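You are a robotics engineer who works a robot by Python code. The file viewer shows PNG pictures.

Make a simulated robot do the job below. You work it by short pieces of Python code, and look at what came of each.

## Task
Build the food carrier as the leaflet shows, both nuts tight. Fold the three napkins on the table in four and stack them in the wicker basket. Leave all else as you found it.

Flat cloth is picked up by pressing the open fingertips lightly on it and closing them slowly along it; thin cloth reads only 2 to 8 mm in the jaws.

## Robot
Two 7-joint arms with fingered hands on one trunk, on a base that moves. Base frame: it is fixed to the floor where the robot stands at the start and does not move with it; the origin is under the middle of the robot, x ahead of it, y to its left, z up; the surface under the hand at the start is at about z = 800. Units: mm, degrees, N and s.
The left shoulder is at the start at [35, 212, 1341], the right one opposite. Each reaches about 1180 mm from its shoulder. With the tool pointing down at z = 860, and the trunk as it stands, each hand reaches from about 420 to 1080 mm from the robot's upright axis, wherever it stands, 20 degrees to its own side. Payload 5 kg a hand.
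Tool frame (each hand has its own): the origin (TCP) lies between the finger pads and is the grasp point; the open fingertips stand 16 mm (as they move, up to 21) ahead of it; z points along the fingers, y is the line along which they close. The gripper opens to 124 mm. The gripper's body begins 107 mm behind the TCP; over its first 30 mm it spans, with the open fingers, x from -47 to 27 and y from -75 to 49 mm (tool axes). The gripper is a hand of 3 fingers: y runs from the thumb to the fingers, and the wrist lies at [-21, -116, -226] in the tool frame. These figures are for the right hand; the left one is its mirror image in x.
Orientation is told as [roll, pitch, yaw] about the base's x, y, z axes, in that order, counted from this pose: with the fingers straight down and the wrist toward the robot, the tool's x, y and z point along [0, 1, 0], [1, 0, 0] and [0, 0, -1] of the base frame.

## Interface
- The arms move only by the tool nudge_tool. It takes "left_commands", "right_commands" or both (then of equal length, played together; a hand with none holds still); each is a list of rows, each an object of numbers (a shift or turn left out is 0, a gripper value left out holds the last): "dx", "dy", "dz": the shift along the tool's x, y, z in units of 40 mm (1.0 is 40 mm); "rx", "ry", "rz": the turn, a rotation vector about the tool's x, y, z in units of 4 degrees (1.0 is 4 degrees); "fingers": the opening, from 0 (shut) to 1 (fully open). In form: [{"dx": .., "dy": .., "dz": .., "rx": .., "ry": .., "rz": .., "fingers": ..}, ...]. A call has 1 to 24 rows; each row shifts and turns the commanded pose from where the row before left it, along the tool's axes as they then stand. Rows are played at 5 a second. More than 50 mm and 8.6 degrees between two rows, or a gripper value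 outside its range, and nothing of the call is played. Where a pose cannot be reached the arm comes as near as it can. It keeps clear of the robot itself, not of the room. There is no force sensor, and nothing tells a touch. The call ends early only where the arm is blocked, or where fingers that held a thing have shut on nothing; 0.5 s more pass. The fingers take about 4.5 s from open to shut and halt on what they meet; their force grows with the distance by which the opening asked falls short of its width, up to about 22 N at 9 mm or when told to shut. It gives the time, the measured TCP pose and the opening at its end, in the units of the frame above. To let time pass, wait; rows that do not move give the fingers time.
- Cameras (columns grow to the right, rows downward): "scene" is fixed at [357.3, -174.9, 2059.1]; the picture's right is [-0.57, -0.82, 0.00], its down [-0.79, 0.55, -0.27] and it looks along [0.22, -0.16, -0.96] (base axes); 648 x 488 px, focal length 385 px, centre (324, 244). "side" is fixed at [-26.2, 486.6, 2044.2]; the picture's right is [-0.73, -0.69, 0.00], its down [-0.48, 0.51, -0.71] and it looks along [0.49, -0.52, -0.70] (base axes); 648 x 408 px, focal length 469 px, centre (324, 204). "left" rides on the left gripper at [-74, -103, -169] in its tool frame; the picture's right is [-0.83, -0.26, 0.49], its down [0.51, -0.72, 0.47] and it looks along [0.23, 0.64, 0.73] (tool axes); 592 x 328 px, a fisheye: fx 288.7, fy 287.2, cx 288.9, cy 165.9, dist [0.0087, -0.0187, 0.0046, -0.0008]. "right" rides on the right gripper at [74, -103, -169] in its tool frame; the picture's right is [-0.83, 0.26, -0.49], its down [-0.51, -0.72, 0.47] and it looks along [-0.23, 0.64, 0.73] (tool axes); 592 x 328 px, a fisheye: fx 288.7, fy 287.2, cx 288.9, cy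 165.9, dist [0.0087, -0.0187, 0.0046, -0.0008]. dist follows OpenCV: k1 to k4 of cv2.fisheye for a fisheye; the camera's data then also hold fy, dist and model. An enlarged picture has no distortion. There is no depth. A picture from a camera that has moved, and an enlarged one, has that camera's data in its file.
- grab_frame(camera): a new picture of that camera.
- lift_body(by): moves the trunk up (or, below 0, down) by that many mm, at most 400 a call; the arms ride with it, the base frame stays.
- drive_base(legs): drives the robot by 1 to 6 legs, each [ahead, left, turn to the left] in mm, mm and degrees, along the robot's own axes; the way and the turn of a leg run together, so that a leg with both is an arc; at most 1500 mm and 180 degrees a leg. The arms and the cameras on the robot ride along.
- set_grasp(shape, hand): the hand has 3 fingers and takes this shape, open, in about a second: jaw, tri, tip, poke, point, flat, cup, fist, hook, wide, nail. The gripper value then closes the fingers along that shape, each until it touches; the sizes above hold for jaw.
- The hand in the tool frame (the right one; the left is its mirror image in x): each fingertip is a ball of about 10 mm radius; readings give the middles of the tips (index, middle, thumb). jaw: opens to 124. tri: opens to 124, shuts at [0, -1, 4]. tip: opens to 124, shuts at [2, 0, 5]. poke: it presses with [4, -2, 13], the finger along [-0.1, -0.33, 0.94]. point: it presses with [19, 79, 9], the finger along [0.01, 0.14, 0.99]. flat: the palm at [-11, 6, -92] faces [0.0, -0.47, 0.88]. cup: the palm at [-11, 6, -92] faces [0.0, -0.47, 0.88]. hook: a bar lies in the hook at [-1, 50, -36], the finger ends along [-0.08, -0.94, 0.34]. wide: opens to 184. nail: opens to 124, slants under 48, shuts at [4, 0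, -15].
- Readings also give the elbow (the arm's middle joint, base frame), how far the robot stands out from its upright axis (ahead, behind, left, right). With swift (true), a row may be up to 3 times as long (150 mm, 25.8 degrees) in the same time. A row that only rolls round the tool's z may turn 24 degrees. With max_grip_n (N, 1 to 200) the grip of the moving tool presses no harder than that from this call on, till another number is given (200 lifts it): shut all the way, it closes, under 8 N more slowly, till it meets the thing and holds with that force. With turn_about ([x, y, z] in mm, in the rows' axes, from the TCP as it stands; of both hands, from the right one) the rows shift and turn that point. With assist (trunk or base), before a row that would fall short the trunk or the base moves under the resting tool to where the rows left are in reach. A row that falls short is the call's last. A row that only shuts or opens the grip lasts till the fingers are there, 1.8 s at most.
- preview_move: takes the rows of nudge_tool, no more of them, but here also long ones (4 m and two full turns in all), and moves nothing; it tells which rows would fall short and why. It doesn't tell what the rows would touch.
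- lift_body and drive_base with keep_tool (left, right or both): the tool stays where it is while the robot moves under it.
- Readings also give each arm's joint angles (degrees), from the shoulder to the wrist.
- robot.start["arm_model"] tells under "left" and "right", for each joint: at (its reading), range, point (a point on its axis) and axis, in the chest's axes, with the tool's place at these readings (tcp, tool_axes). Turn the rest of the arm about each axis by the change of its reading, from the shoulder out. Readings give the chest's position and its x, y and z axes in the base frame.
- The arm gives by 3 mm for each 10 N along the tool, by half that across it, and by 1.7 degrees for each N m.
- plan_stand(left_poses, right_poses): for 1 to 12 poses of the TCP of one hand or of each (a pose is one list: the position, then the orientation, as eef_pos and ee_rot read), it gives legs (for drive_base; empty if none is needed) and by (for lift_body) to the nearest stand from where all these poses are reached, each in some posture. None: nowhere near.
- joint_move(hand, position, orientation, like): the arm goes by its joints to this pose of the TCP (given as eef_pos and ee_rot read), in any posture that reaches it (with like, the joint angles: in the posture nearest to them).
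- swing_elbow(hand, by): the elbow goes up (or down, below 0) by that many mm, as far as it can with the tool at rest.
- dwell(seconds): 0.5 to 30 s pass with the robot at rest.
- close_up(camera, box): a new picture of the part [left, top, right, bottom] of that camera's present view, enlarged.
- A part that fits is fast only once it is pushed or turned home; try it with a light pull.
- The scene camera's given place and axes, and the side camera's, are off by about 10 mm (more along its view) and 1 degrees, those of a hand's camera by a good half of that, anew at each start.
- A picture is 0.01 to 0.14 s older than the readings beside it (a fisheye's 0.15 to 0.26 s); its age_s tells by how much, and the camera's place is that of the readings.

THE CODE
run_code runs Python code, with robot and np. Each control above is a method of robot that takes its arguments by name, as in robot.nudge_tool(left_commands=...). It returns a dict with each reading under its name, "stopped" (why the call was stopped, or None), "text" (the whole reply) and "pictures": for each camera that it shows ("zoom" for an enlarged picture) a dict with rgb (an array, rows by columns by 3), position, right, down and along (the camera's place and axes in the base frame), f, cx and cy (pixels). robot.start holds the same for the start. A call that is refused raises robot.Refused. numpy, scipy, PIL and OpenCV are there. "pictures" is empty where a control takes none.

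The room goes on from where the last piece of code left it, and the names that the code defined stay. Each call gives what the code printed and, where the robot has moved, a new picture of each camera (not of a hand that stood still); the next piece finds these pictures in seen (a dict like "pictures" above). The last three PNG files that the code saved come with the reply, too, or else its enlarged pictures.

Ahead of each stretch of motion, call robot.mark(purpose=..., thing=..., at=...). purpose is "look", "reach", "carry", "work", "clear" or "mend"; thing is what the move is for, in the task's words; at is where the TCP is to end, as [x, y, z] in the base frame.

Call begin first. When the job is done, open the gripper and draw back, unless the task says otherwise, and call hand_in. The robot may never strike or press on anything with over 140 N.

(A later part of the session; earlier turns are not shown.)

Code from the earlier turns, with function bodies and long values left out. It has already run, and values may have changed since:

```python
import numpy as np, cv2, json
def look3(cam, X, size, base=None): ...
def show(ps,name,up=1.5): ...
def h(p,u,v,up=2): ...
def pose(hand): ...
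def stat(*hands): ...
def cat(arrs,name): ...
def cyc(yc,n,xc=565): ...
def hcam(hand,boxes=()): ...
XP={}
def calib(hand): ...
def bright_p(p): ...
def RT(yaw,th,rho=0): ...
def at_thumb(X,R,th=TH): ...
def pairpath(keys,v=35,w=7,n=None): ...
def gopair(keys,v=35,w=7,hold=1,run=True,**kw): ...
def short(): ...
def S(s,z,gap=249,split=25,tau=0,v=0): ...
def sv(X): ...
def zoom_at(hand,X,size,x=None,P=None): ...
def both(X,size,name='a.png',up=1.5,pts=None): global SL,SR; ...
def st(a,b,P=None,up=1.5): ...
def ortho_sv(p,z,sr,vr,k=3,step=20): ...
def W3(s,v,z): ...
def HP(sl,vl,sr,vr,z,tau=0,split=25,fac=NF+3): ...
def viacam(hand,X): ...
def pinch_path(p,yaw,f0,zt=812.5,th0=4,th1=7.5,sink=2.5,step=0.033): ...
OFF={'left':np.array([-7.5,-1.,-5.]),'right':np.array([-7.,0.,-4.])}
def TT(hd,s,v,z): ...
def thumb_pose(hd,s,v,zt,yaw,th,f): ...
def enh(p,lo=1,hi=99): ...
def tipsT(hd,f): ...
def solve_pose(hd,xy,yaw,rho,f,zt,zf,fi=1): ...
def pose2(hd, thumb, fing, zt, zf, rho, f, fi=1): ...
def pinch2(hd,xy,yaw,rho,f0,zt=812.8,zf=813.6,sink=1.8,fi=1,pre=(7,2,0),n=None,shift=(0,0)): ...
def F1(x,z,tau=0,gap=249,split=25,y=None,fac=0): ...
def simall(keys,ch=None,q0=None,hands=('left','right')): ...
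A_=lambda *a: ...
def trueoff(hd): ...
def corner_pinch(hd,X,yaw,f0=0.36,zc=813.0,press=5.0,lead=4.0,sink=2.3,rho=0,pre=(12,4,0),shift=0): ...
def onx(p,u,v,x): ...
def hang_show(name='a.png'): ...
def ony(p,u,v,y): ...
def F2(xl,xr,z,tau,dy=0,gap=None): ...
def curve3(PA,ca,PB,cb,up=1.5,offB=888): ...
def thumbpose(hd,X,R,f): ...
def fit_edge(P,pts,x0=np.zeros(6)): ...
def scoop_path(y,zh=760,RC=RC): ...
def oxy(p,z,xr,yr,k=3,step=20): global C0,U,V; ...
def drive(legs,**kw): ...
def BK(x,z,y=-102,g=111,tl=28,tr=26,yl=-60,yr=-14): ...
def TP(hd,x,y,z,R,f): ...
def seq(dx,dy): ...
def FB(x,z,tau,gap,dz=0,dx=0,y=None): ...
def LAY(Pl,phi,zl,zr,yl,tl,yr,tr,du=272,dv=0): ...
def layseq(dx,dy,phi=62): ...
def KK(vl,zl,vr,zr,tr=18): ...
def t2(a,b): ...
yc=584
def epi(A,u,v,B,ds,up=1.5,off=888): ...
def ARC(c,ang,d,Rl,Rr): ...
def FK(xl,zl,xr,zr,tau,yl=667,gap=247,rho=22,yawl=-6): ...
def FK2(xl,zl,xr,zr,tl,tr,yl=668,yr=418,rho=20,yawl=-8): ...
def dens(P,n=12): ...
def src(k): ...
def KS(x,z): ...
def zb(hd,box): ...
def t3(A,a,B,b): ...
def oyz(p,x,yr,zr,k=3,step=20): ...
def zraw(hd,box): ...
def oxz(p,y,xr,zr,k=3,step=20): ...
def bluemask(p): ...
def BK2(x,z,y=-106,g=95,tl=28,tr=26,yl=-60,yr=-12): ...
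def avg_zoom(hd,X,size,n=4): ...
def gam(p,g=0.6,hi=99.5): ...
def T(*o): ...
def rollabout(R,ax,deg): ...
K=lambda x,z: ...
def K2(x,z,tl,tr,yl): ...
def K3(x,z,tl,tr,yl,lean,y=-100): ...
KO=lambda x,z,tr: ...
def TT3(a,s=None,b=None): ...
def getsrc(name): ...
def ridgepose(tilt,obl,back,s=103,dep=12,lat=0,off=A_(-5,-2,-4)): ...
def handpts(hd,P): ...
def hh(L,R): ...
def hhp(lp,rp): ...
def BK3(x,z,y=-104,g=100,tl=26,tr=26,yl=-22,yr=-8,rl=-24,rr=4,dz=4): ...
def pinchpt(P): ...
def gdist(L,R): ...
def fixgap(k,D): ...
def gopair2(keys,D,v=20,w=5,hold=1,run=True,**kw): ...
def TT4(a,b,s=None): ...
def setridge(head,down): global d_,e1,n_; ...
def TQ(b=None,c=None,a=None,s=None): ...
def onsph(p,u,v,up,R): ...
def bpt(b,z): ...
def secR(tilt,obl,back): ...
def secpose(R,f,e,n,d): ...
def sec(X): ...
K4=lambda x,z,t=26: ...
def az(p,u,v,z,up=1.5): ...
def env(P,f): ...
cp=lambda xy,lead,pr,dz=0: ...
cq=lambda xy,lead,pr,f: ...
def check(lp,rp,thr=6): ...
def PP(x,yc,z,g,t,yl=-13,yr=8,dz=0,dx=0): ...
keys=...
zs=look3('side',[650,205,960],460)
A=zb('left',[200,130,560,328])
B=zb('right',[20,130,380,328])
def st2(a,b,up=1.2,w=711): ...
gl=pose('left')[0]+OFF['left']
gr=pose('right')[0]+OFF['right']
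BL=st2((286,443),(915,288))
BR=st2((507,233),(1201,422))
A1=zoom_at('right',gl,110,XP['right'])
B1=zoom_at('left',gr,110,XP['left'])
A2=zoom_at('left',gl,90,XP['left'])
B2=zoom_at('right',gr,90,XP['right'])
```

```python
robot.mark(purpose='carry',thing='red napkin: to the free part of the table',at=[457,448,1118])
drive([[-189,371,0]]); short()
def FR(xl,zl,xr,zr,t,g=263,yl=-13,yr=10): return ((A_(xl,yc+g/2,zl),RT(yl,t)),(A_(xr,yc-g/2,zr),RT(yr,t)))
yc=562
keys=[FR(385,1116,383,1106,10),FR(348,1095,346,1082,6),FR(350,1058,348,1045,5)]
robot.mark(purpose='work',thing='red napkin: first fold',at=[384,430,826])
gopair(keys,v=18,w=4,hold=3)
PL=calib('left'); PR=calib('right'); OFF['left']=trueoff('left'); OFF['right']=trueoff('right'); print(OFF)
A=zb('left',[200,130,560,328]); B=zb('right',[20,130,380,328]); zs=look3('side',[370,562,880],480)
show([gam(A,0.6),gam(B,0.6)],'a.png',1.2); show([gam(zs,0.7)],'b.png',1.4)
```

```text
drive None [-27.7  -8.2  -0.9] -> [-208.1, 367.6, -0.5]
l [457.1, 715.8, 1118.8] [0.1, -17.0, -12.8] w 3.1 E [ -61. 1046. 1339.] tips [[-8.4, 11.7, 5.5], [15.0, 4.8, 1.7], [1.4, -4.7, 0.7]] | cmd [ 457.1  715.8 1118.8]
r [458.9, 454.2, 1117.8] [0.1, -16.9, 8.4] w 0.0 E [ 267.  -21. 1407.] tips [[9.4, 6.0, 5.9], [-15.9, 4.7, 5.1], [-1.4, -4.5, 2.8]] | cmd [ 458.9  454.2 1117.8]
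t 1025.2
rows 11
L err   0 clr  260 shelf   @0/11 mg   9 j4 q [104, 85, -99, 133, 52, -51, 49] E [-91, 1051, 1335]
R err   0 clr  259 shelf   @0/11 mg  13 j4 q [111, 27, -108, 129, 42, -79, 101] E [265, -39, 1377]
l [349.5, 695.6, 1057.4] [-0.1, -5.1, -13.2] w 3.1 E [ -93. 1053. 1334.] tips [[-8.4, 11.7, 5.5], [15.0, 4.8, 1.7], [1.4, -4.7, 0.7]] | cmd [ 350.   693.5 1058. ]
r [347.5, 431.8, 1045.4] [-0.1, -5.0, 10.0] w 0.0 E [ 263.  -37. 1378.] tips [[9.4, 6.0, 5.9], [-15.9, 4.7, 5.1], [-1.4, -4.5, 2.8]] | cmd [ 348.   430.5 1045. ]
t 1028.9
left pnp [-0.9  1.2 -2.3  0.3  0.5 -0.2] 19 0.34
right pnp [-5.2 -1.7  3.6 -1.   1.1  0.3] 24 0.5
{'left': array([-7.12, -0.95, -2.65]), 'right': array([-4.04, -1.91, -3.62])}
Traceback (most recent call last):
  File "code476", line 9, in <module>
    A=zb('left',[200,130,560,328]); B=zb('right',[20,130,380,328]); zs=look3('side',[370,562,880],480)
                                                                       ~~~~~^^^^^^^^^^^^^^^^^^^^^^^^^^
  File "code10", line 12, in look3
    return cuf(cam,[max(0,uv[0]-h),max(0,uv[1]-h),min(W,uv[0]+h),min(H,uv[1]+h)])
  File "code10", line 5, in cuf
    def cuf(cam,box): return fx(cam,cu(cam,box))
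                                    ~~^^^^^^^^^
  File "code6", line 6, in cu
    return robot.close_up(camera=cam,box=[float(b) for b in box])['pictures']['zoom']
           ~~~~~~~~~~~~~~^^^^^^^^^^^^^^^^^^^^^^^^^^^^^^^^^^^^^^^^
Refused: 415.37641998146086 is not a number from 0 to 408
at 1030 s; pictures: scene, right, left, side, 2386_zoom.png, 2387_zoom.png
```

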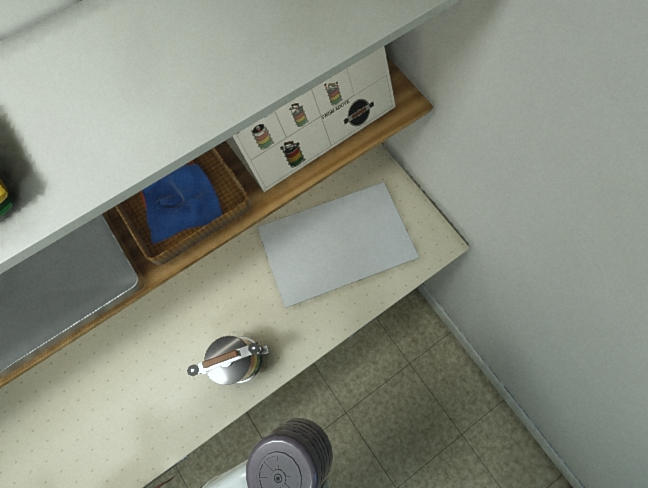

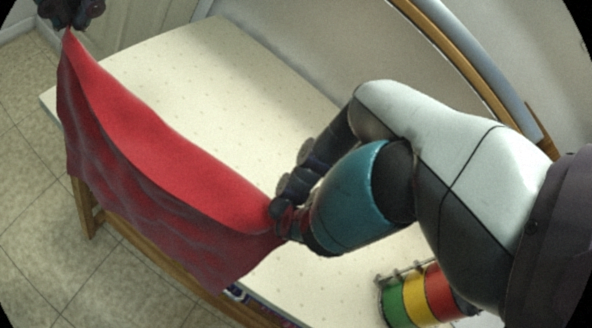

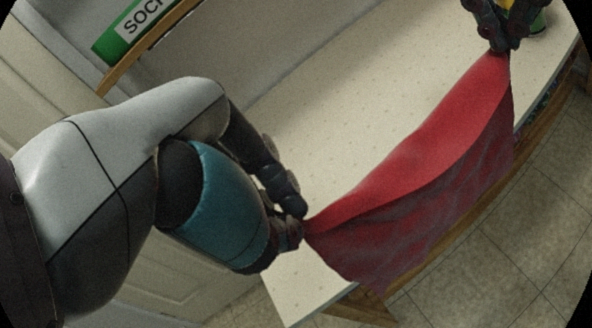

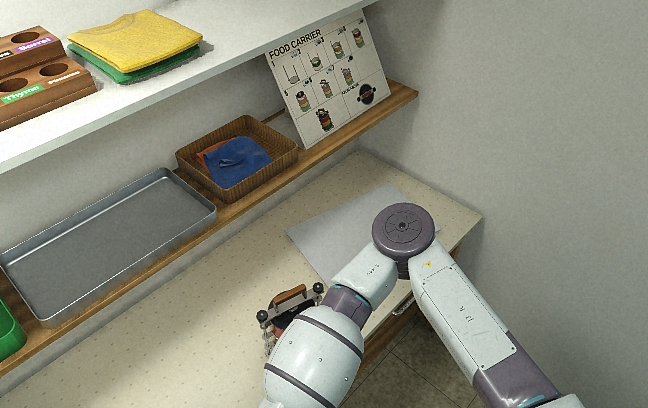

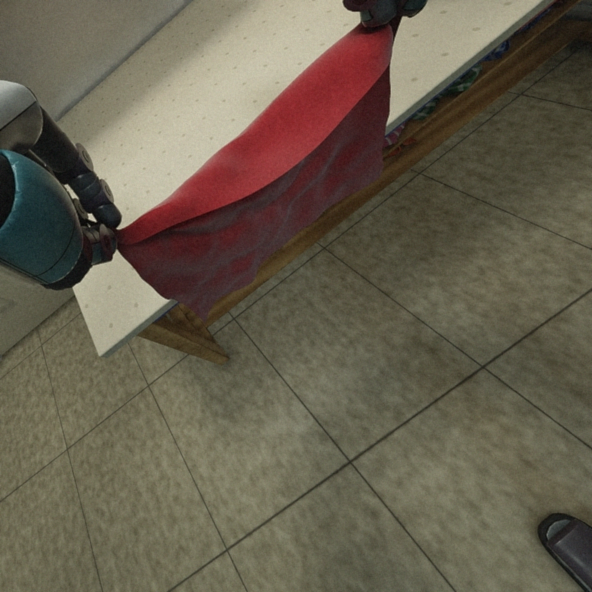

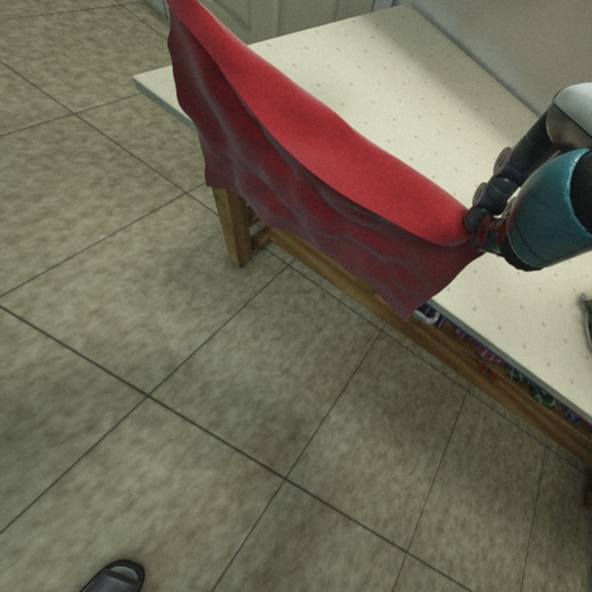

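```python
gp=pose('left')[0]+OFF['left']; BL=T(h(A,206,321,1),h(B,206,184,1)); gp=pose('right')[0]+OFF['right']; BR=T(h(A,382,175,1),h(B,404,320,1))
a1=zoom_at('left',BL,150,XP['left']); a2=zoom_at('right',BL,150,XP['right']); b1=zoom_at('left',BR,150,XP['left']); b2=zoom_at('right',BR,150,XP['right'])
show([gam(x,0.6) for x in(a1,a2,b1,b2)],'a.png',0.75)
```

```text
[334.9 700.3 775.9] [0.5, 0.5] d from grip 279
[343.9 394.1 763.2] [0.3, 0.3] d from grip 281
at 1030 s; pictures: a.png
```

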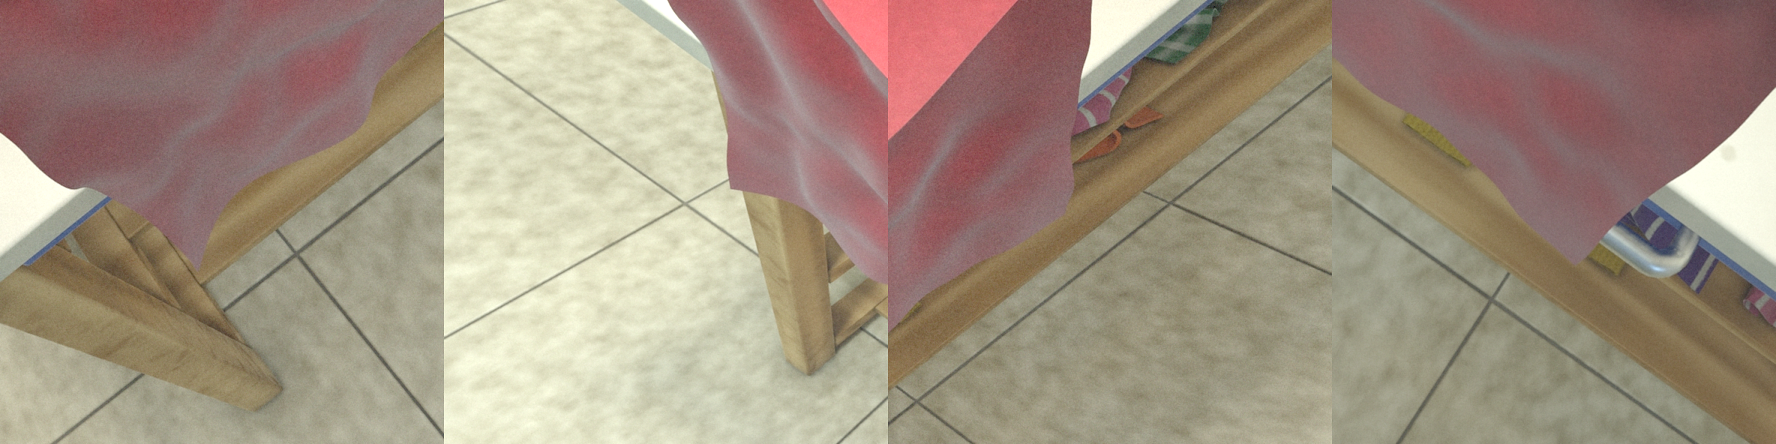

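```python
F_=lambda x,z,t,g=264:FR(x+1,z,x-1,z+1,t,g)
keys=[F_(365,1044,5),F_(402,1037,5),F_(432,1020,6),F_(464,986,9)]
gopair(keys,v=15,w=4,hold=3)
def look2(X,size,name,up=1.2):
    global A,B
    A=zoom_at('left',X,size,XP['left']); B=zoom_at('right',X,size,XP['right']); show([gam(A,0.6),gam(B,0.6)],name,up)
PL=calib('left'); PR=calib('right')
look2([385,555,790],330,'a.png',1.5)
```

```text
rows 11
L err   0 clr  232 shelf   @10/11 mg  11 j4 q [96, 74, -100, 117, 42, -40, 54] E [1, 1026, 1311]
R err   0 clr  227 handle  @10/11 mg  15 j4 q [106, 26, -111, 114, 33, -68, 96] E [267, -32, 1339]
l [465.0, 695.2, 985.3] [0.0, -9.0, -12.9] w 3.1 E [  -0. 1027. 1311.] tips [[-8.4, 11.7, 5.5], [15.0, 4.8, 1.7], [1.4, -4.7, 0.7]] | cmd [465. 694. 986.]
r [462.4, 431.4, 987.0] [-0.1, -8.9, 10.0] w 0.0 E [ 268.  -30. 1339.] tips [[9.4, 6.0, 5.9], [-15.9, 4.7, 5.1], [-1.4, -4.5, 2.8]] | cmd [463. 430. 987.]
t 1032.7
left pnp [-2.6  1.  -2.9  0.3  0.4 -0.2] 23 0.45
right pnp [-8.5 -1.8  1.8 -0.9  1.   0.2] 34 0.43
at 1033 s; pictures: scene, right, left, side, a.png
```

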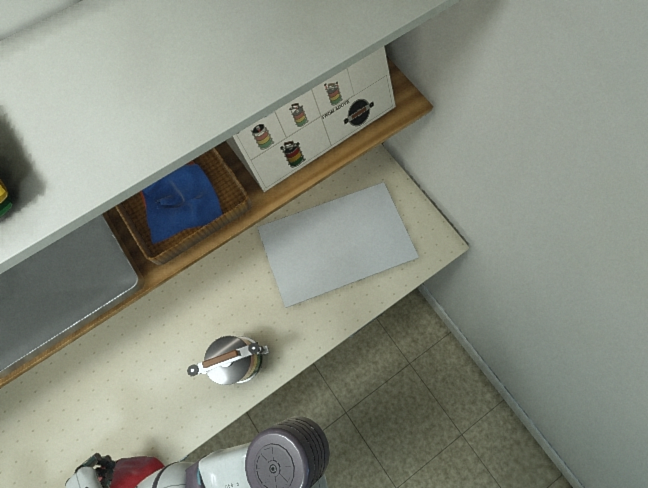

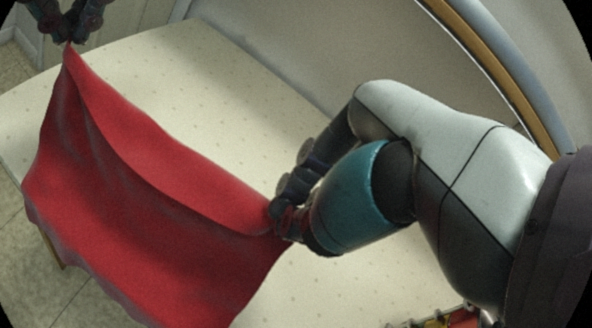

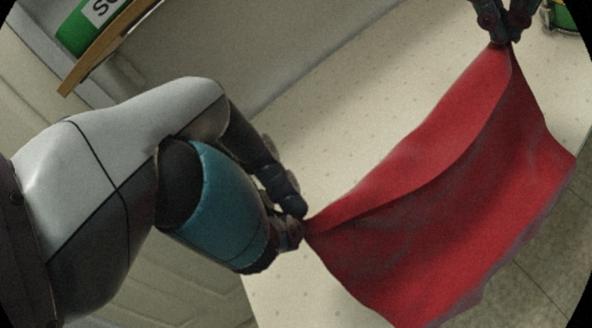

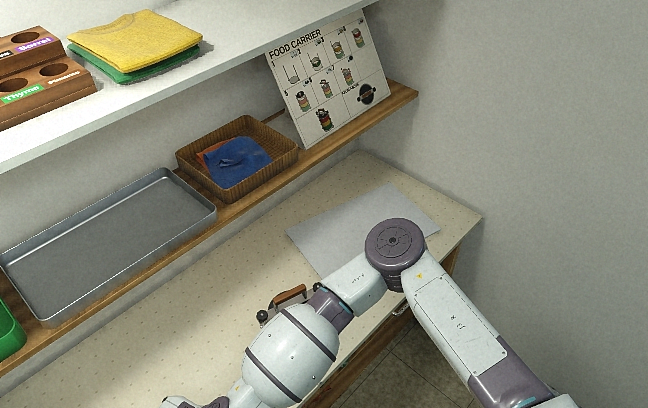

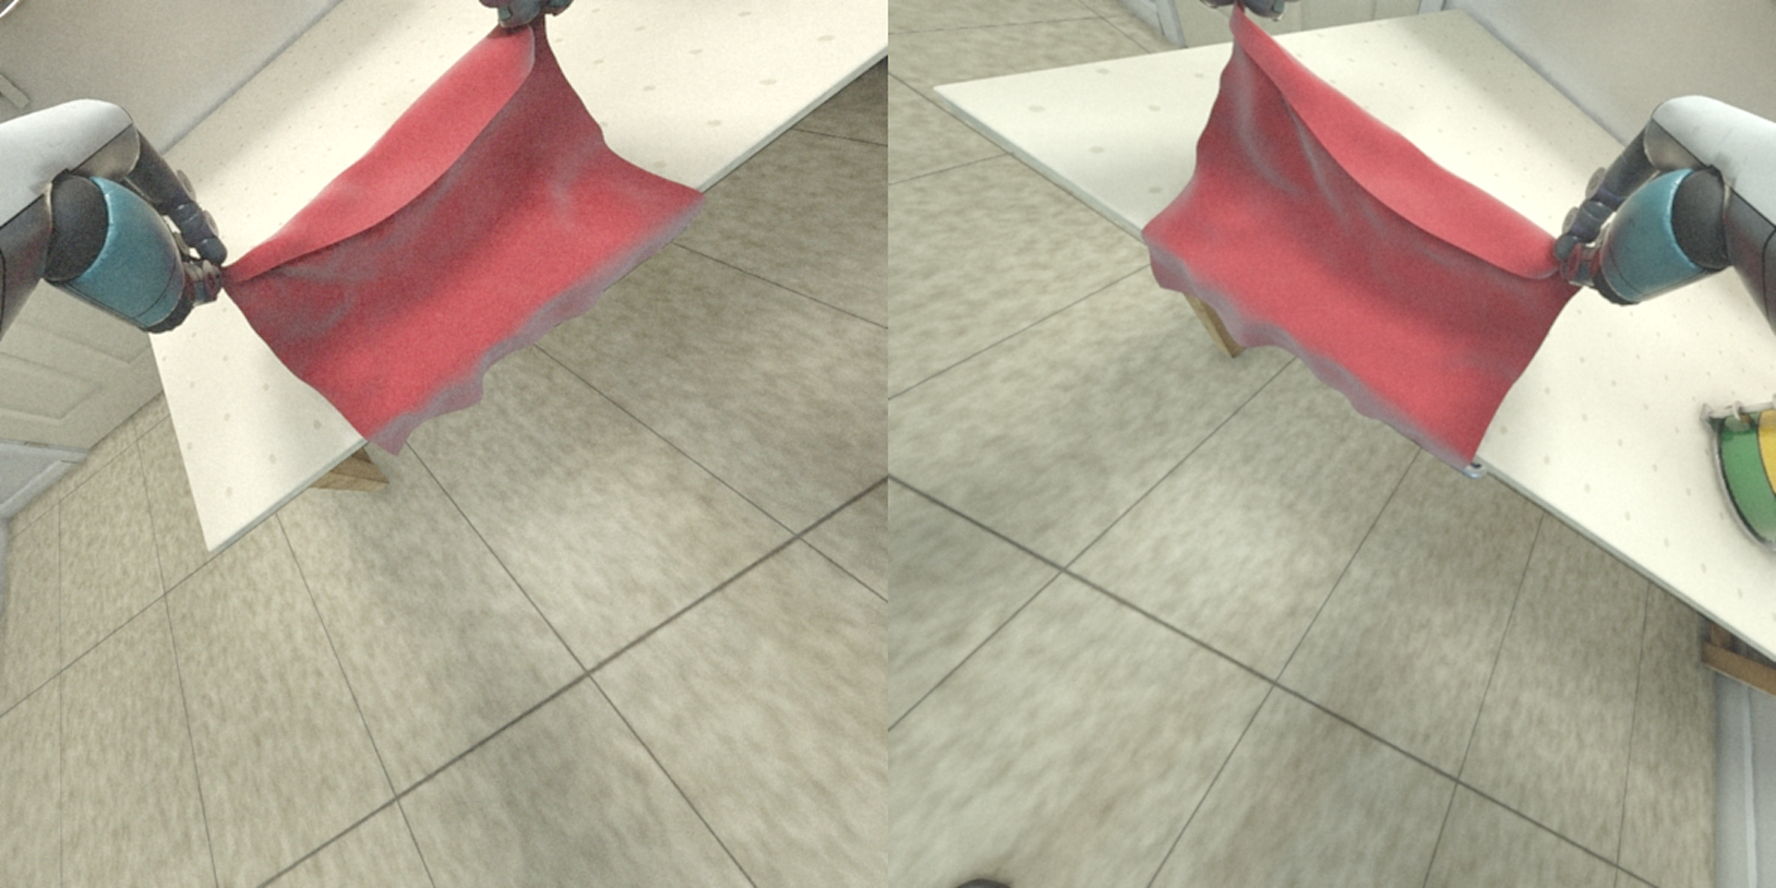

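```python
import linecache
ks=[k for k in linecache.cache if not k.startswith('/')]
print(len(ks))
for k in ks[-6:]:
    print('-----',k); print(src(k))
stat()
```

```text
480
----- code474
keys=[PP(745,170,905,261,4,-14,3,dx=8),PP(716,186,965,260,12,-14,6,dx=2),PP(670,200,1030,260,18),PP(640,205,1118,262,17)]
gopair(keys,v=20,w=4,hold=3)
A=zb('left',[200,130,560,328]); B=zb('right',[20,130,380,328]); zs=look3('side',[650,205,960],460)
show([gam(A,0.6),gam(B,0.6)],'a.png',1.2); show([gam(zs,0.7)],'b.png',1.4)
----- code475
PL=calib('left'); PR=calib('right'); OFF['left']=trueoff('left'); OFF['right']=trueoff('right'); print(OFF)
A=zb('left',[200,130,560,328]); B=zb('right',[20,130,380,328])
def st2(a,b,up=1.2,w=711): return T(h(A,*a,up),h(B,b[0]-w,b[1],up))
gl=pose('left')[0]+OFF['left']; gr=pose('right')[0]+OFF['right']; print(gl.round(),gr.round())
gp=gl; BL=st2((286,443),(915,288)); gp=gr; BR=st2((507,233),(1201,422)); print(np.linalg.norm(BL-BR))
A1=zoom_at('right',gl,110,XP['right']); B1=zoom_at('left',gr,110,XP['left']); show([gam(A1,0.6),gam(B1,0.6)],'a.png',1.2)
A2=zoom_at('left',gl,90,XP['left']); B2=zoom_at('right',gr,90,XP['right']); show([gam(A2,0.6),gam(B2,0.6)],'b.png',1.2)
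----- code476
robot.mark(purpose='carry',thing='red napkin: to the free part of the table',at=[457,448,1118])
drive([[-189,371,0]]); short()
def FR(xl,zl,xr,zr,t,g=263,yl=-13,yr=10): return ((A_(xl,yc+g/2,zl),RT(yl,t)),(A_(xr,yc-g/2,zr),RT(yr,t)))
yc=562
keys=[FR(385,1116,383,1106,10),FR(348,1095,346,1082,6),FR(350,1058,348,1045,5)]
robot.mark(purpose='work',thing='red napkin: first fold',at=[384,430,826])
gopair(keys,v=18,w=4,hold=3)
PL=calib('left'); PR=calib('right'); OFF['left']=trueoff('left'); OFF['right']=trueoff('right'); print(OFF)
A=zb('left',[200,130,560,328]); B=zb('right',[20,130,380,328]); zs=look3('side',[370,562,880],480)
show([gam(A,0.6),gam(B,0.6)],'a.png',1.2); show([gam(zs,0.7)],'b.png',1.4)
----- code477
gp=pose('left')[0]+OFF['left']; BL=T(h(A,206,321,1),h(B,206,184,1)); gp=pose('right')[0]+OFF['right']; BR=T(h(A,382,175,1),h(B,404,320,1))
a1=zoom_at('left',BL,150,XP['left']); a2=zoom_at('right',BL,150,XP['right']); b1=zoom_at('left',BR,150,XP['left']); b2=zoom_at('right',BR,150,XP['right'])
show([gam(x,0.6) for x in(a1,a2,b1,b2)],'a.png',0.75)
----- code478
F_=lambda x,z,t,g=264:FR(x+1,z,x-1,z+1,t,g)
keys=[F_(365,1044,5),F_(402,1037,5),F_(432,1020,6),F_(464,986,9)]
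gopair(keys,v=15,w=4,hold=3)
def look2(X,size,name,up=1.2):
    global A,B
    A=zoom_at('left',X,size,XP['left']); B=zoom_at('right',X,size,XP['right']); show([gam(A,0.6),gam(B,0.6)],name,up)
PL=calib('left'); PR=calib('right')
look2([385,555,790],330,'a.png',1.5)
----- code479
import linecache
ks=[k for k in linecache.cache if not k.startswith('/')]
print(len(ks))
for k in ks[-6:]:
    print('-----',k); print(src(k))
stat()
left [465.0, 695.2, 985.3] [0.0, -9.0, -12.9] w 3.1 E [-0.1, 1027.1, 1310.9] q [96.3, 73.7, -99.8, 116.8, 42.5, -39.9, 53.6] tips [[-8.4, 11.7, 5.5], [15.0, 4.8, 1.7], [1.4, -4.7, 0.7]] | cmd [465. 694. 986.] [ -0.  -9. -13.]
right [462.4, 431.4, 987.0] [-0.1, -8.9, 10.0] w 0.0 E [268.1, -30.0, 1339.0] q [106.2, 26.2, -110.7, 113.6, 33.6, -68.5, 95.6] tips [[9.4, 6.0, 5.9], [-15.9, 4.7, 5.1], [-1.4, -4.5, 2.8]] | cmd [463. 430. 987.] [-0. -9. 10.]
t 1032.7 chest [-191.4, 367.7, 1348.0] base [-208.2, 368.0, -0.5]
at 1033 s; pictures: none, as the robot has not moved
```

```python
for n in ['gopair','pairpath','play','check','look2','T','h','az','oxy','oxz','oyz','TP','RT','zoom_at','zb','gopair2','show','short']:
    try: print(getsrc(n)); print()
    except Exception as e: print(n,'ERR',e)
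look2([385,555,790],330,'a.png',1.5)
```

```text
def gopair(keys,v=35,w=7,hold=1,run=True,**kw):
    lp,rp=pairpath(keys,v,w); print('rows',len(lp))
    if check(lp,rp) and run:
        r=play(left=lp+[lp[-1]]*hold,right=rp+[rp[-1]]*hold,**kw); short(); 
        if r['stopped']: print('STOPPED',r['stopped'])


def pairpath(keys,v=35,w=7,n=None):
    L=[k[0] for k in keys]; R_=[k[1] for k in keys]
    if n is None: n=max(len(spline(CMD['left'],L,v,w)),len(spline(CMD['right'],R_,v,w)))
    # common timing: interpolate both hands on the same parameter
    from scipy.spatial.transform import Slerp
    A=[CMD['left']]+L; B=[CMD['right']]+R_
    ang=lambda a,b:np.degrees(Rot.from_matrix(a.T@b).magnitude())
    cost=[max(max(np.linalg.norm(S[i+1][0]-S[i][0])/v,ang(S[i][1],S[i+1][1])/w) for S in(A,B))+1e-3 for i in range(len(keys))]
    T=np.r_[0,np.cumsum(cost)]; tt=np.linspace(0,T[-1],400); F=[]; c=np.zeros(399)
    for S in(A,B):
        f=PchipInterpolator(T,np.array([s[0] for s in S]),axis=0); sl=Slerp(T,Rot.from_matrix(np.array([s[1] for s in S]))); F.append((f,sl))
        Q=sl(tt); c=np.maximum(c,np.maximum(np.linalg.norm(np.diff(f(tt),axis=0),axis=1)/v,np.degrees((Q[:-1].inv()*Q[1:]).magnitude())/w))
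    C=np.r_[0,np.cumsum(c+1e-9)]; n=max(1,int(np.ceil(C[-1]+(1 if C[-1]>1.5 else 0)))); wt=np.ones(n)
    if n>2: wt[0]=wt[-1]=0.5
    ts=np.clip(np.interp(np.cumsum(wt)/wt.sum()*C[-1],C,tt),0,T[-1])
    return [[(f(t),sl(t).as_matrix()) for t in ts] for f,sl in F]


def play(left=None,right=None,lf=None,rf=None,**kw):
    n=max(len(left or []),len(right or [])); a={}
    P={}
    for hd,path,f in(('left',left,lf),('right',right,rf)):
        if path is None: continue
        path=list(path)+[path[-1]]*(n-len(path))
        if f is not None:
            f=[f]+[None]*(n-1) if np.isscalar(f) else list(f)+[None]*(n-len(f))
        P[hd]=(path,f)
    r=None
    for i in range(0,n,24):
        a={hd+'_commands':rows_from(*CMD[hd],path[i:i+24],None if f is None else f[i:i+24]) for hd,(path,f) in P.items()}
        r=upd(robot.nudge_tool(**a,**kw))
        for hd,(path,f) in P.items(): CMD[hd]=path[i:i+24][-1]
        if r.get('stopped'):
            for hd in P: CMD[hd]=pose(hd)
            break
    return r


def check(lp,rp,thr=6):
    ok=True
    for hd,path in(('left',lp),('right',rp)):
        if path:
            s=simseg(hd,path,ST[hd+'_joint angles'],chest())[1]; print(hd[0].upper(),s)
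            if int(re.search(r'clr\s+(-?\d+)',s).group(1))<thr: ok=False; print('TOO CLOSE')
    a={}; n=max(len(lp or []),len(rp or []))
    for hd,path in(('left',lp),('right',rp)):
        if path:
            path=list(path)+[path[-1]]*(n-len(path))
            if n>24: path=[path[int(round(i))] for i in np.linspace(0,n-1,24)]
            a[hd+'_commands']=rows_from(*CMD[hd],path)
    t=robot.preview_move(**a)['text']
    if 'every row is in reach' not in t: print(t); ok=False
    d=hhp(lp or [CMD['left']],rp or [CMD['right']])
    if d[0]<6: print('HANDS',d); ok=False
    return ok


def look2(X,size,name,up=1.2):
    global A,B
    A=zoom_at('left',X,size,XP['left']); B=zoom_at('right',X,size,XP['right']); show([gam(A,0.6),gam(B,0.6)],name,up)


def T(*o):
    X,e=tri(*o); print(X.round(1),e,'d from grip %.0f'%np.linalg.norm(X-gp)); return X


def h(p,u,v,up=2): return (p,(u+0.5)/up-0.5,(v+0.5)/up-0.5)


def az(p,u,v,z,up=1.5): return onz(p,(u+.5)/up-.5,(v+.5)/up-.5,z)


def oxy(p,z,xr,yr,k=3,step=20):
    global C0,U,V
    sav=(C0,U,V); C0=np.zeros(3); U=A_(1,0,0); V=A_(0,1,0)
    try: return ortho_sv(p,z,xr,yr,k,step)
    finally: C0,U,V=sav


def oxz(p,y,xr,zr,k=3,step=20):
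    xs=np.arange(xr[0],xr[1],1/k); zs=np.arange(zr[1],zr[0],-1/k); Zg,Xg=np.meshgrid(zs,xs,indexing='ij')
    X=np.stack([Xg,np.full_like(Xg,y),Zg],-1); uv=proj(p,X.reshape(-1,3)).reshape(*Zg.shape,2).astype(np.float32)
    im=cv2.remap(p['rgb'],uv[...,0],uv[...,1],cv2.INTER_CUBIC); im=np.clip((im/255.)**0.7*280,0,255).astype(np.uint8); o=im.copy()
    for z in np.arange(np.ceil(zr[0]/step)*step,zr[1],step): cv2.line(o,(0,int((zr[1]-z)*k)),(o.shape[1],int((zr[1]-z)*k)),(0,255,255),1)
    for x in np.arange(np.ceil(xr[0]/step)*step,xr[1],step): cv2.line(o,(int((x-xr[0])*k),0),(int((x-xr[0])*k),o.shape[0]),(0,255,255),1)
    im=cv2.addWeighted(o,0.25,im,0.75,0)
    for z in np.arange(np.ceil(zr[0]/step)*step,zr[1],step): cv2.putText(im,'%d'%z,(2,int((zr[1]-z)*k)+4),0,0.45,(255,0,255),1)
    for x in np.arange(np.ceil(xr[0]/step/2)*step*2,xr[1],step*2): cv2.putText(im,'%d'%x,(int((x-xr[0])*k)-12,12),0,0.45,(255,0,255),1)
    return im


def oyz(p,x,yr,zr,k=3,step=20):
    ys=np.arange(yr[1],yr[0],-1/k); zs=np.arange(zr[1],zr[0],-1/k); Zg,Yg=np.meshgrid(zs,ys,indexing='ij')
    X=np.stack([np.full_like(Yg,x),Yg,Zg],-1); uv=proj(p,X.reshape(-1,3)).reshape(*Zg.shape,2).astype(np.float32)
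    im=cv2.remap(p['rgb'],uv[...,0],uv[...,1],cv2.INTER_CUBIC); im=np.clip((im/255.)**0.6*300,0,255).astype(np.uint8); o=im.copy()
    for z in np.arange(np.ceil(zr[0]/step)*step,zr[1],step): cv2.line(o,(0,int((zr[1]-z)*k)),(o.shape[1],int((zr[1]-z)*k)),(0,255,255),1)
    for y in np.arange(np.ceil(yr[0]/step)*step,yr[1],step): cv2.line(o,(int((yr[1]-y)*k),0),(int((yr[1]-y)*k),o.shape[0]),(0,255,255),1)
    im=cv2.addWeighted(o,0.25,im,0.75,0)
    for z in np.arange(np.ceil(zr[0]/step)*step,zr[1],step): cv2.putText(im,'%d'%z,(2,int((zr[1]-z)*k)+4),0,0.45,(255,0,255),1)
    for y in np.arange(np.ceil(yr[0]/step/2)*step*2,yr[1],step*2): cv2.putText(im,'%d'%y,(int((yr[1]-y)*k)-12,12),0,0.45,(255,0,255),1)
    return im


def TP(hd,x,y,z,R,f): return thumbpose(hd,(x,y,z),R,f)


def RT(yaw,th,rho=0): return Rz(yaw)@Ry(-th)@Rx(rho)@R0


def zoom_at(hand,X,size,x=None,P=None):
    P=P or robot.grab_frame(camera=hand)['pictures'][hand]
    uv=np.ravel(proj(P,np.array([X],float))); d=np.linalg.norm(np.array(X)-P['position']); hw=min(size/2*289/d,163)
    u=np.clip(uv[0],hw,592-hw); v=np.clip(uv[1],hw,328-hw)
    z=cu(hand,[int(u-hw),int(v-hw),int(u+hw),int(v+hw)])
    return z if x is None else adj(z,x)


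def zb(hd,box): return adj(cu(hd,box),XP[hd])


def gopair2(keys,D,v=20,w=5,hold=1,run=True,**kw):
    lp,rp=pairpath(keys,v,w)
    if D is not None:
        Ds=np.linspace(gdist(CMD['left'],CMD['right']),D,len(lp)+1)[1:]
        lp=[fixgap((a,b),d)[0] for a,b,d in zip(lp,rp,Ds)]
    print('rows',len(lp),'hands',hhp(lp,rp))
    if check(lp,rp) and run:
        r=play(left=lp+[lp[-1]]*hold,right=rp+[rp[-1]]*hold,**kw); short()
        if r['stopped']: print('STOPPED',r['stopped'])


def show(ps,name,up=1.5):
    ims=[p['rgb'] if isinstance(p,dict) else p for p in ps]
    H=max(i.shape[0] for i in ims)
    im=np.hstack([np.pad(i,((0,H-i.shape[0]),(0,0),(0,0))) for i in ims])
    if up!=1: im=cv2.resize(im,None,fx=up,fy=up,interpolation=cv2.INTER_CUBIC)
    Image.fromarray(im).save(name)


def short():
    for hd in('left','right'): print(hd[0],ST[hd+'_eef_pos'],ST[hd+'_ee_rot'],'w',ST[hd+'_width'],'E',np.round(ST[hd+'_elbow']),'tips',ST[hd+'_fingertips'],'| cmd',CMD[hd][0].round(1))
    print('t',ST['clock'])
at 1033 s; pictures: a.png
```

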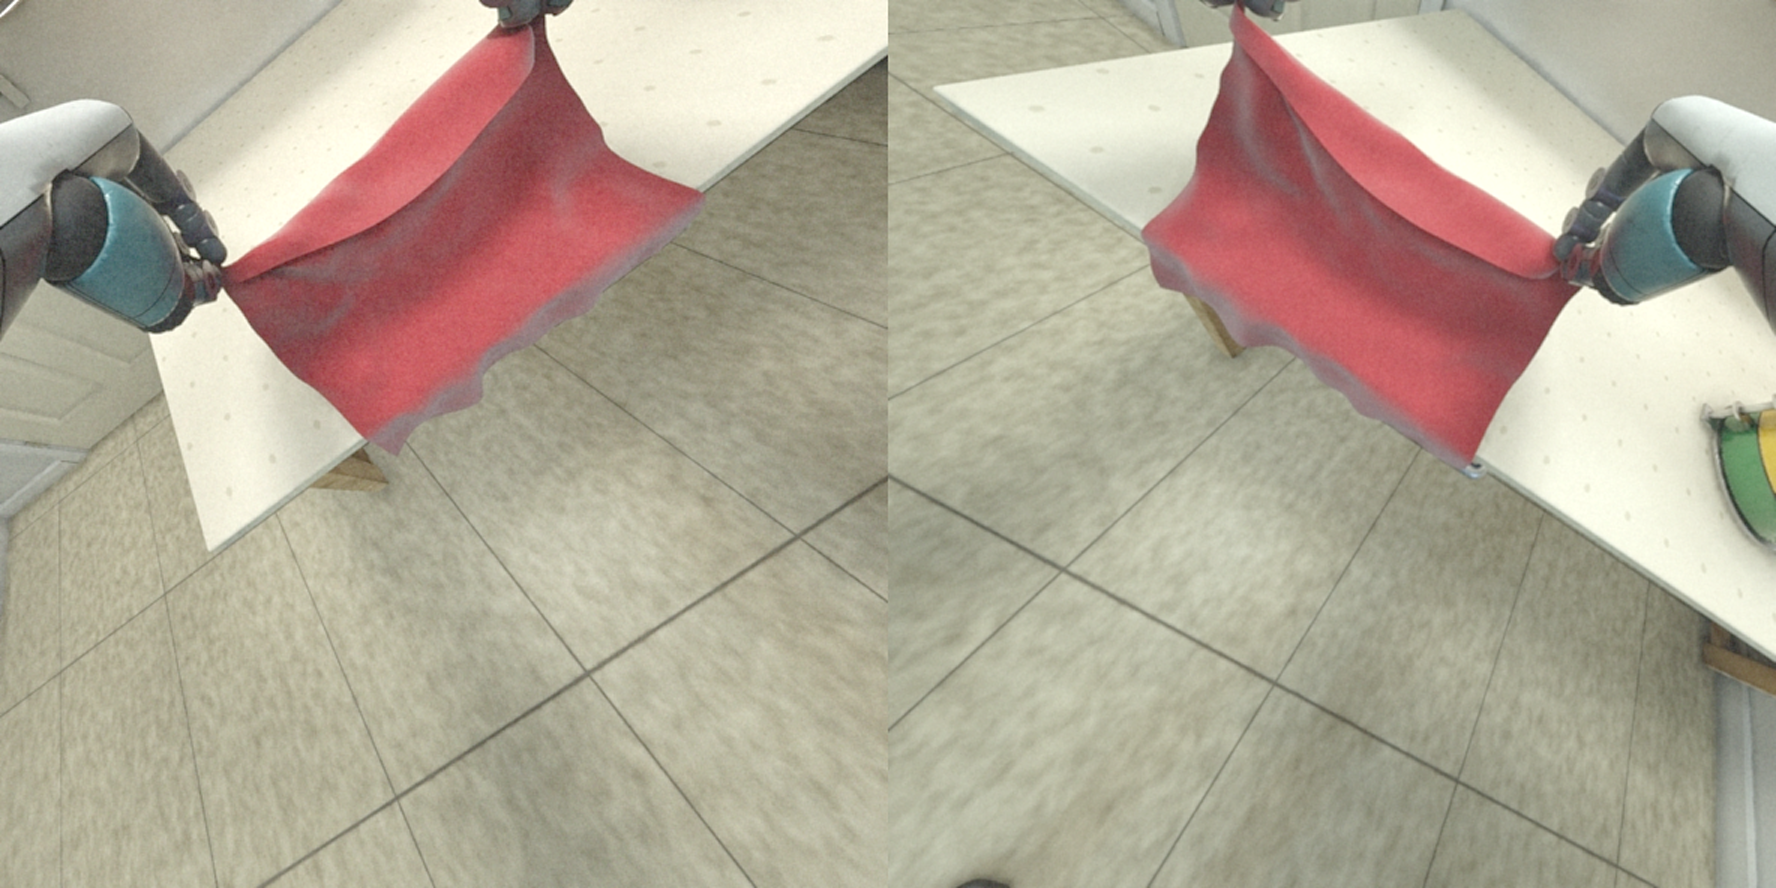

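```python
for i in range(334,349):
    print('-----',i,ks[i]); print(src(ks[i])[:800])
cat([oyz(A,372,(380,760),(700,860),k=3),],'a.png'); cat([oyz(B,372,(380,760),(700,860),k=3)],'b.png')
gp=pose('left')[0]
print(A['position'],B['position'])
T(h(A,397,455,1.5),h(B,1159-888,286,1.5))
```

```text
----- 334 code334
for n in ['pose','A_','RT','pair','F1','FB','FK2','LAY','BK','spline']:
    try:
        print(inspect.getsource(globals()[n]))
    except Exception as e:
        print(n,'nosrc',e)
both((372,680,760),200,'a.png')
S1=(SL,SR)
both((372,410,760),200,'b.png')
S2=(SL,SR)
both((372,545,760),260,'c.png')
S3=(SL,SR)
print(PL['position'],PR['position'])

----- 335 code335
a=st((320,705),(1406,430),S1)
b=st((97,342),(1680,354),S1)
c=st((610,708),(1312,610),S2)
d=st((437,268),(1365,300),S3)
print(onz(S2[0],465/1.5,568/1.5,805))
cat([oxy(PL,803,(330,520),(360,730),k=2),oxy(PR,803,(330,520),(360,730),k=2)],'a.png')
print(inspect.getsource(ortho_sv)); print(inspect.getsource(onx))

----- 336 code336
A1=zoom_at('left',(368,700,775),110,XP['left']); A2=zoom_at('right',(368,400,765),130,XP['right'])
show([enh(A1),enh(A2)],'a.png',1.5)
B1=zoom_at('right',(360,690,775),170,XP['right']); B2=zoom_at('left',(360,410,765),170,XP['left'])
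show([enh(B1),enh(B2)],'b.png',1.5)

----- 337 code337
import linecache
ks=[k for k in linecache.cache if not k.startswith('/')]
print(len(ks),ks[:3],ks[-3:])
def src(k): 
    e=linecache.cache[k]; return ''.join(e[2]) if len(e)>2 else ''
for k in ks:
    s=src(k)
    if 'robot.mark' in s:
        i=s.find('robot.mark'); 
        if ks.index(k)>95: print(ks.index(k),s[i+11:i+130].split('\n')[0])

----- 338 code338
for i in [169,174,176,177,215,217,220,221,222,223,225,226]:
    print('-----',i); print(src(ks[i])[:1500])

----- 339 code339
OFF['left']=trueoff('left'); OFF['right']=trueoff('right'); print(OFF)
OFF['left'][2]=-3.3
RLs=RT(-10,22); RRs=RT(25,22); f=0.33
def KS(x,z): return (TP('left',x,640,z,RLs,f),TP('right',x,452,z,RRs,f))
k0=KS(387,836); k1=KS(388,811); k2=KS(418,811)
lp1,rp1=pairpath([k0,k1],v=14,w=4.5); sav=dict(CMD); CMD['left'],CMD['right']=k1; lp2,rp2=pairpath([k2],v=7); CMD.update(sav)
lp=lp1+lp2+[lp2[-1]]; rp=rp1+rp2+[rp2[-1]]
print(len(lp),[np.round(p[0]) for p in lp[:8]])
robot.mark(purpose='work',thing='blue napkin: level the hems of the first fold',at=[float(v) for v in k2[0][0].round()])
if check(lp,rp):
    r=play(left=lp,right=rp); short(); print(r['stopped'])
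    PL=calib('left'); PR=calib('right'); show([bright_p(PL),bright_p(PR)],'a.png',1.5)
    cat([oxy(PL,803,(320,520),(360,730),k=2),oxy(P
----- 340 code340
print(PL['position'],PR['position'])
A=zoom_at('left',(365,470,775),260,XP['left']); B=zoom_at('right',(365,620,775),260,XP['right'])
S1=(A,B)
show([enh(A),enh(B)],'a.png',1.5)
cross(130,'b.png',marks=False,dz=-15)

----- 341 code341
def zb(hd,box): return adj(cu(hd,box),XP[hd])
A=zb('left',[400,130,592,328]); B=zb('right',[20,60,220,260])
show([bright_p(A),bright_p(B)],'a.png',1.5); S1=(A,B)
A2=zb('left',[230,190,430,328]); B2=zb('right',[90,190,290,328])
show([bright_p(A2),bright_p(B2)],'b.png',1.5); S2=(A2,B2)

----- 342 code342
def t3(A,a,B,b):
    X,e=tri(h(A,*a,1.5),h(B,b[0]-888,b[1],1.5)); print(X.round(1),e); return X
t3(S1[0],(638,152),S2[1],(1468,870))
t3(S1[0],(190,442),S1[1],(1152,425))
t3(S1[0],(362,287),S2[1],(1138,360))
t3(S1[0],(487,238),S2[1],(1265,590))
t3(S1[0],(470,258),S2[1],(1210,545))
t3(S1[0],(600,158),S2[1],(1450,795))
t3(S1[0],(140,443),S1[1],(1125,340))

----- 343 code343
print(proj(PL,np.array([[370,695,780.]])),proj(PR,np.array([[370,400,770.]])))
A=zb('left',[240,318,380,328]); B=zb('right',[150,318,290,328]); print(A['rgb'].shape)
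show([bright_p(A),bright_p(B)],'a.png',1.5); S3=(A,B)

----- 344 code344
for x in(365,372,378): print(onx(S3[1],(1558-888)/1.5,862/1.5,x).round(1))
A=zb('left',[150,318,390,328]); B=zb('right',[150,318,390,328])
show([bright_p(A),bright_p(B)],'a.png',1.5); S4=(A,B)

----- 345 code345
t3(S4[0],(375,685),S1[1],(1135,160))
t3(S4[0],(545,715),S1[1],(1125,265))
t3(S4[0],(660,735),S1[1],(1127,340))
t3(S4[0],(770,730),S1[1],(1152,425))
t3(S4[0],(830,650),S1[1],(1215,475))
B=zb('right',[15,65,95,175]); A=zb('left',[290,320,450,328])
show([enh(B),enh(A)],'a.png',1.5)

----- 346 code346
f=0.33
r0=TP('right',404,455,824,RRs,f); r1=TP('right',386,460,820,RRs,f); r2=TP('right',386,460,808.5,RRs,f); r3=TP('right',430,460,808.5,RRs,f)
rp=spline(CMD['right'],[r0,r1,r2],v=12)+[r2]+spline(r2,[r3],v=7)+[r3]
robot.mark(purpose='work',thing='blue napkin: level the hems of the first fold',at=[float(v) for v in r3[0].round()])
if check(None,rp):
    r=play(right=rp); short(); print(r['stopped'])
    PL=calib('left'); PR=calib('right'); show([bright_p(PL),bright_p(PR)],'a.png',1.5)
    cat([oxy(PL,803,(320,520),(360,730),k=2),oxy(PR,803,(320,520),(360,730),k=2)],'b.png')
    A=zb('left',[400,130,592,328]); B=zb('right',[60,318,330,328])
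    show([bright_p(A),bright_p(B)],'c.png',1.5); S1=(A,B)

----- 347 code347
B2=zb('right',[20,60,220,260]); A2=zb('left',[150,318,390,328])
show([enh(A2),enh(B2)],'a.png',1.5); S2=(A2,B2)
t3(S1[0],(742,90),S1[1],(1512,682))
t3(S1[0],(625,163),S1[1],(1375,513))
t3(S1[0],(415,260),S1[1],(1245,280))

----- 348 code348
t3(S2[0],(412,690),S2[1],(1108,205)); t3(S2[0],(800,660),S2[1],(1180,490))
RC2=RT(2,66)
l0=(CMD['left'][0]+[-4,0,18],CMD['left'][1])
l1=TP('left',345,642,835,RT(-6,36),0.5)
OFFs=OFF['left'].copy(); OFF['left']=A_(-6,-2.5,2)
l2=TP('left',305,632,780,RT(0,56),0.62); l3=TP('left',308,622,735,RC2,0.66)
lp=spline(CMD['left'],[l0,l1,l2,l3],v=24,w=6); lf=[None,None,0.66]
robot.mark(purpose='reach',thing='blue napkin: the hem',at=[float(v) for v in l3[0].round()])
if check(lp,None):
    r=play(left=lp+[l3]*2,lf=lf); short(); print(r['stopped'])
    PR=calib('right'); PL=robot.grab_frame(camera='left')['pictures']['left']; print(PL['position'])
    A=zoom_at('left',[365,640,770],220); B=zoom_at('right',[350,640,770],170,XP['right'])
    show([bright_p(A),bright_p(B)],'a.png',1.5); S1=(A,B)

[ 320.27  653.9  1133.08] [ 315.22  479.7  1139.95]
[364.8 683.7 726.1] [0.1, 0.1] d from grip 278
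at 1033 s; pictures: a.png, b.png
```

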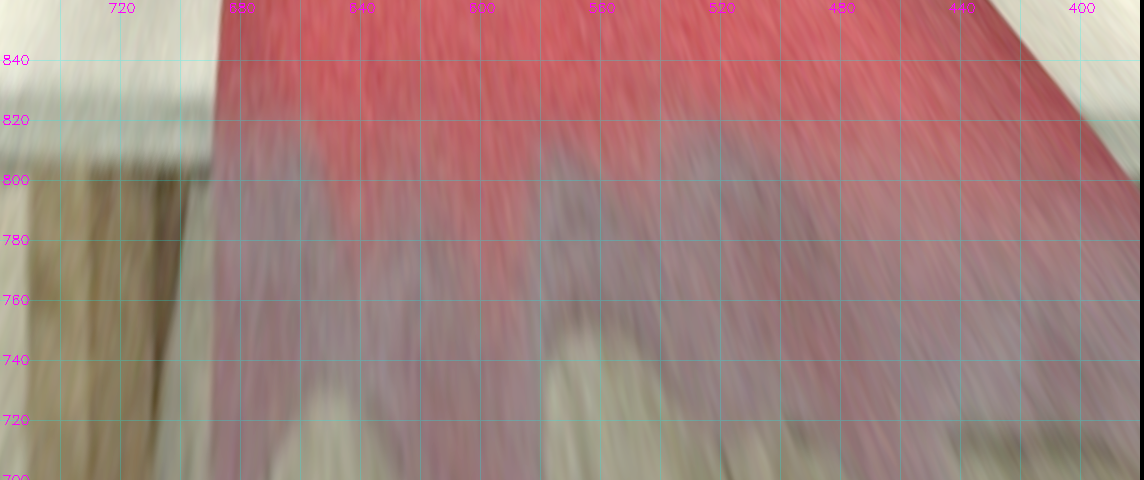

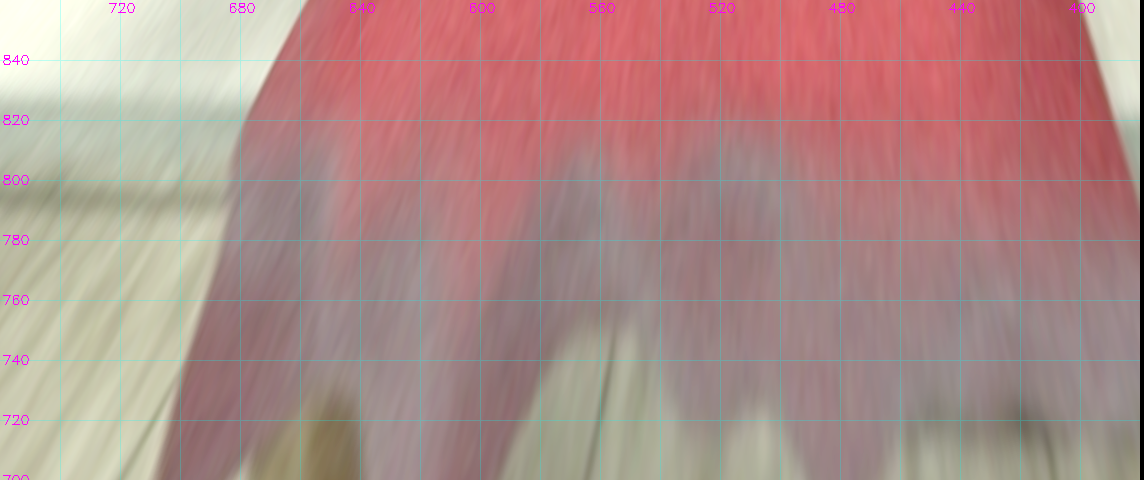

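```python
look2([368,630,755],150,'a.png',1.5); S1=(A,B)
look2([368,470,755],170,'b.png',1.5); S2=(A,B)
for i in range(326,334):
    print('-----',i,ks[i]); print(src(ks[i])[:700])
```

```text
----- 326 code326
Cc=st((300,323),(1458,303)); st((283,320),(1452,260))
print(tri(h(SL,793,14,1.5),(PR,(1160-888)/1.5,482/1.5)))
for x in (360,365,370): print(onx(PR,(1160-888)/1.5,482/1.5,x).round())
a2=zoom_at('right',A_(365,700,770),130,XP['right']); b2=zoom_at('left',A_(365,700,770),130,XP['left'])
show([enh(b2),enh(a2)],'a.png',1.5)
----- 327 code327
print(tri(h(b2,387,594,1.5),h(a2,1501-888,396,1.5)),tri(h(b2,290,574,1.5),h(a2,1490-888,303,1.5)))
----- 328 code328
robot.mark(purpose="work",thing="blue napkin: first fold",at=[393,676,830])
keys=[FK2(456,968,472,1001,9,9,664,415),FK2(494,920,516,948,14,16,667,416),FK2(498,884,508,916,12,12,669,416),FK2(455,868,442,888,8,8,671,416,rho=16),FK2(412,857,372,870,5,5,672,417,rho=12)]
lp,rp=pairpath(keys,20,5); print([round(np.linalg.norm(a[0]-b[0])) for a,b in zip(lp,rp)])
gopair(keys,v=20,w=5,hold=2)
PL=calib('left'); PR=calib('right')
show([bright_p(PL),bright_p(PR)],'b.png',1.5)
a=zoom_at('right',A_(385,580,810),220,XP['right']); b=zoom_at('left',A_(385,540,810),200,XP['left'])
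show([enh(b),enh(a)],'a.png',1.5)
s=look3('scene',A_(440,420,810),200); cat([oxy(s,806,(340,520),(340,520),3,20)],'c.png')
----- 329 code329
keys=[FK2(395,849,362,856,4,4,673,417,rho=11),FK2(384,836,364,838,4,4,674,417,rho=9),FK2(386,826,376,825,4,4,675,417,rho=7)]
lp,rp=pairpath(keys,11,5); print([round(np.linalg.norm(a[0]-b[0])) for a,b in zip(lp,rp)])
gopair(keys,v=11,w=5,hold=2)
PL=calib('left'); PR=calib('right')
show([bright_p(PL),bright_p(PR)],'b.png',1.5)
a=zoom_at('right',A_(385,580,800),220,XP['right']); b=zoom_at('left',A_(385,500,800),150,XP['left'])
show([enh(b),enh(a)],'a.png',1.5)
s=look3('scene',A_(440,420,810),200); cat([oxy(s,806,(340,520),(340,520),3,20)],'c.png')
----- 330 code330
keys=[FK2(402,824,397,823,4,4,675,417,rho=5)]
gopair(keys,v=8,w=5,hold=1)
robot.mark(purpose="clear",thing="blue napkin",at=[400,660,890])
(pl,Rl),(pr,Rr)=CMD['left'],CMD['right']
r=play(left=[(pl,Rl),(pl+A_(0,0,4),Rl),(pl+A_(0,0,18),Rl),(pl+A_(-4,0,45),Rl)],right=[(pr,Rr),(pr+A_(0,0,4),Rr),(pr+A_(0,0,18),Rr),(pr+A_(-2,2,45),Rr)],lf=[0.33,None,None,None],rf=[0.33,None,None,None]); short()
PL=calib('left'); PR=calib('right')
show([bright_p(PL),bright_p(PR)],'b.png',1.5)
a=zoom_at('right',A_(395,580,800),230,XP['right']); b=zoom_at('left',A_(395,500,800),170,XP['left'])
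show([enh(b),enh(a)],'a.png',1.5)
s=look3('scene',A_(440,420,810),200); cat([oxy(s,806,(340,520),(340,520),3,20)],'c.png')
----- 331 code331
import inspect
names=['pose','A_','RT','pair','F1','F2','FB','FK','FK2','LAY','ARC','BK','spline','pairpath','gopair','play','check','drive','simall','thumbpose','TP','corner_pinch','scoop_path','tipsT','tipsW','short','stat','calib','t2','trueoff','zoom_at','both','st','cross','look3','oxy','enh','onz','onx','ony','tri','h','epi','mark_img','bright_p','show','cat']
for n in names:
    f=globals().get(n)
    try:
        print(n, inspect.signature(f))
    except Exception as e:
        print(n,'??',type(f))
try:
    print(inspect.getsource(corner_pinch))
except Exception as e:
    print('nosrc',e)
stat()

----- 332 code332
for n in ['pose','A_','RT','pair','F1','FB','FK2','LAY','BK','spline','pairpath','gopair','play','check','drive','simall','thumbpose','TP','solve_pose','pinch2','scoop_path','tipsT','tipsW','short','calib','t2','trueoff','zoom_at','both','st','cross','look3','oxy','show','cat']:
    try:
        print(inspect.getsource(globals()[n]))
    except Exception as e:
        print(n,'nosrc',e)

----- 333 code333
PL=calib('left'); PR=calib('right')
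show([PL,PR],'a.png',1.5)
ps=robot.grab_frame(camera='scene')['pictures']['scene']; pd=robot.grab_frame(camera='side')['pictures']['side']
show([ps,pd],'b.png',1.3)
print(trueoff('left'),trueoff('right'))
at 1033 s; pictures: a.png, b.png
```

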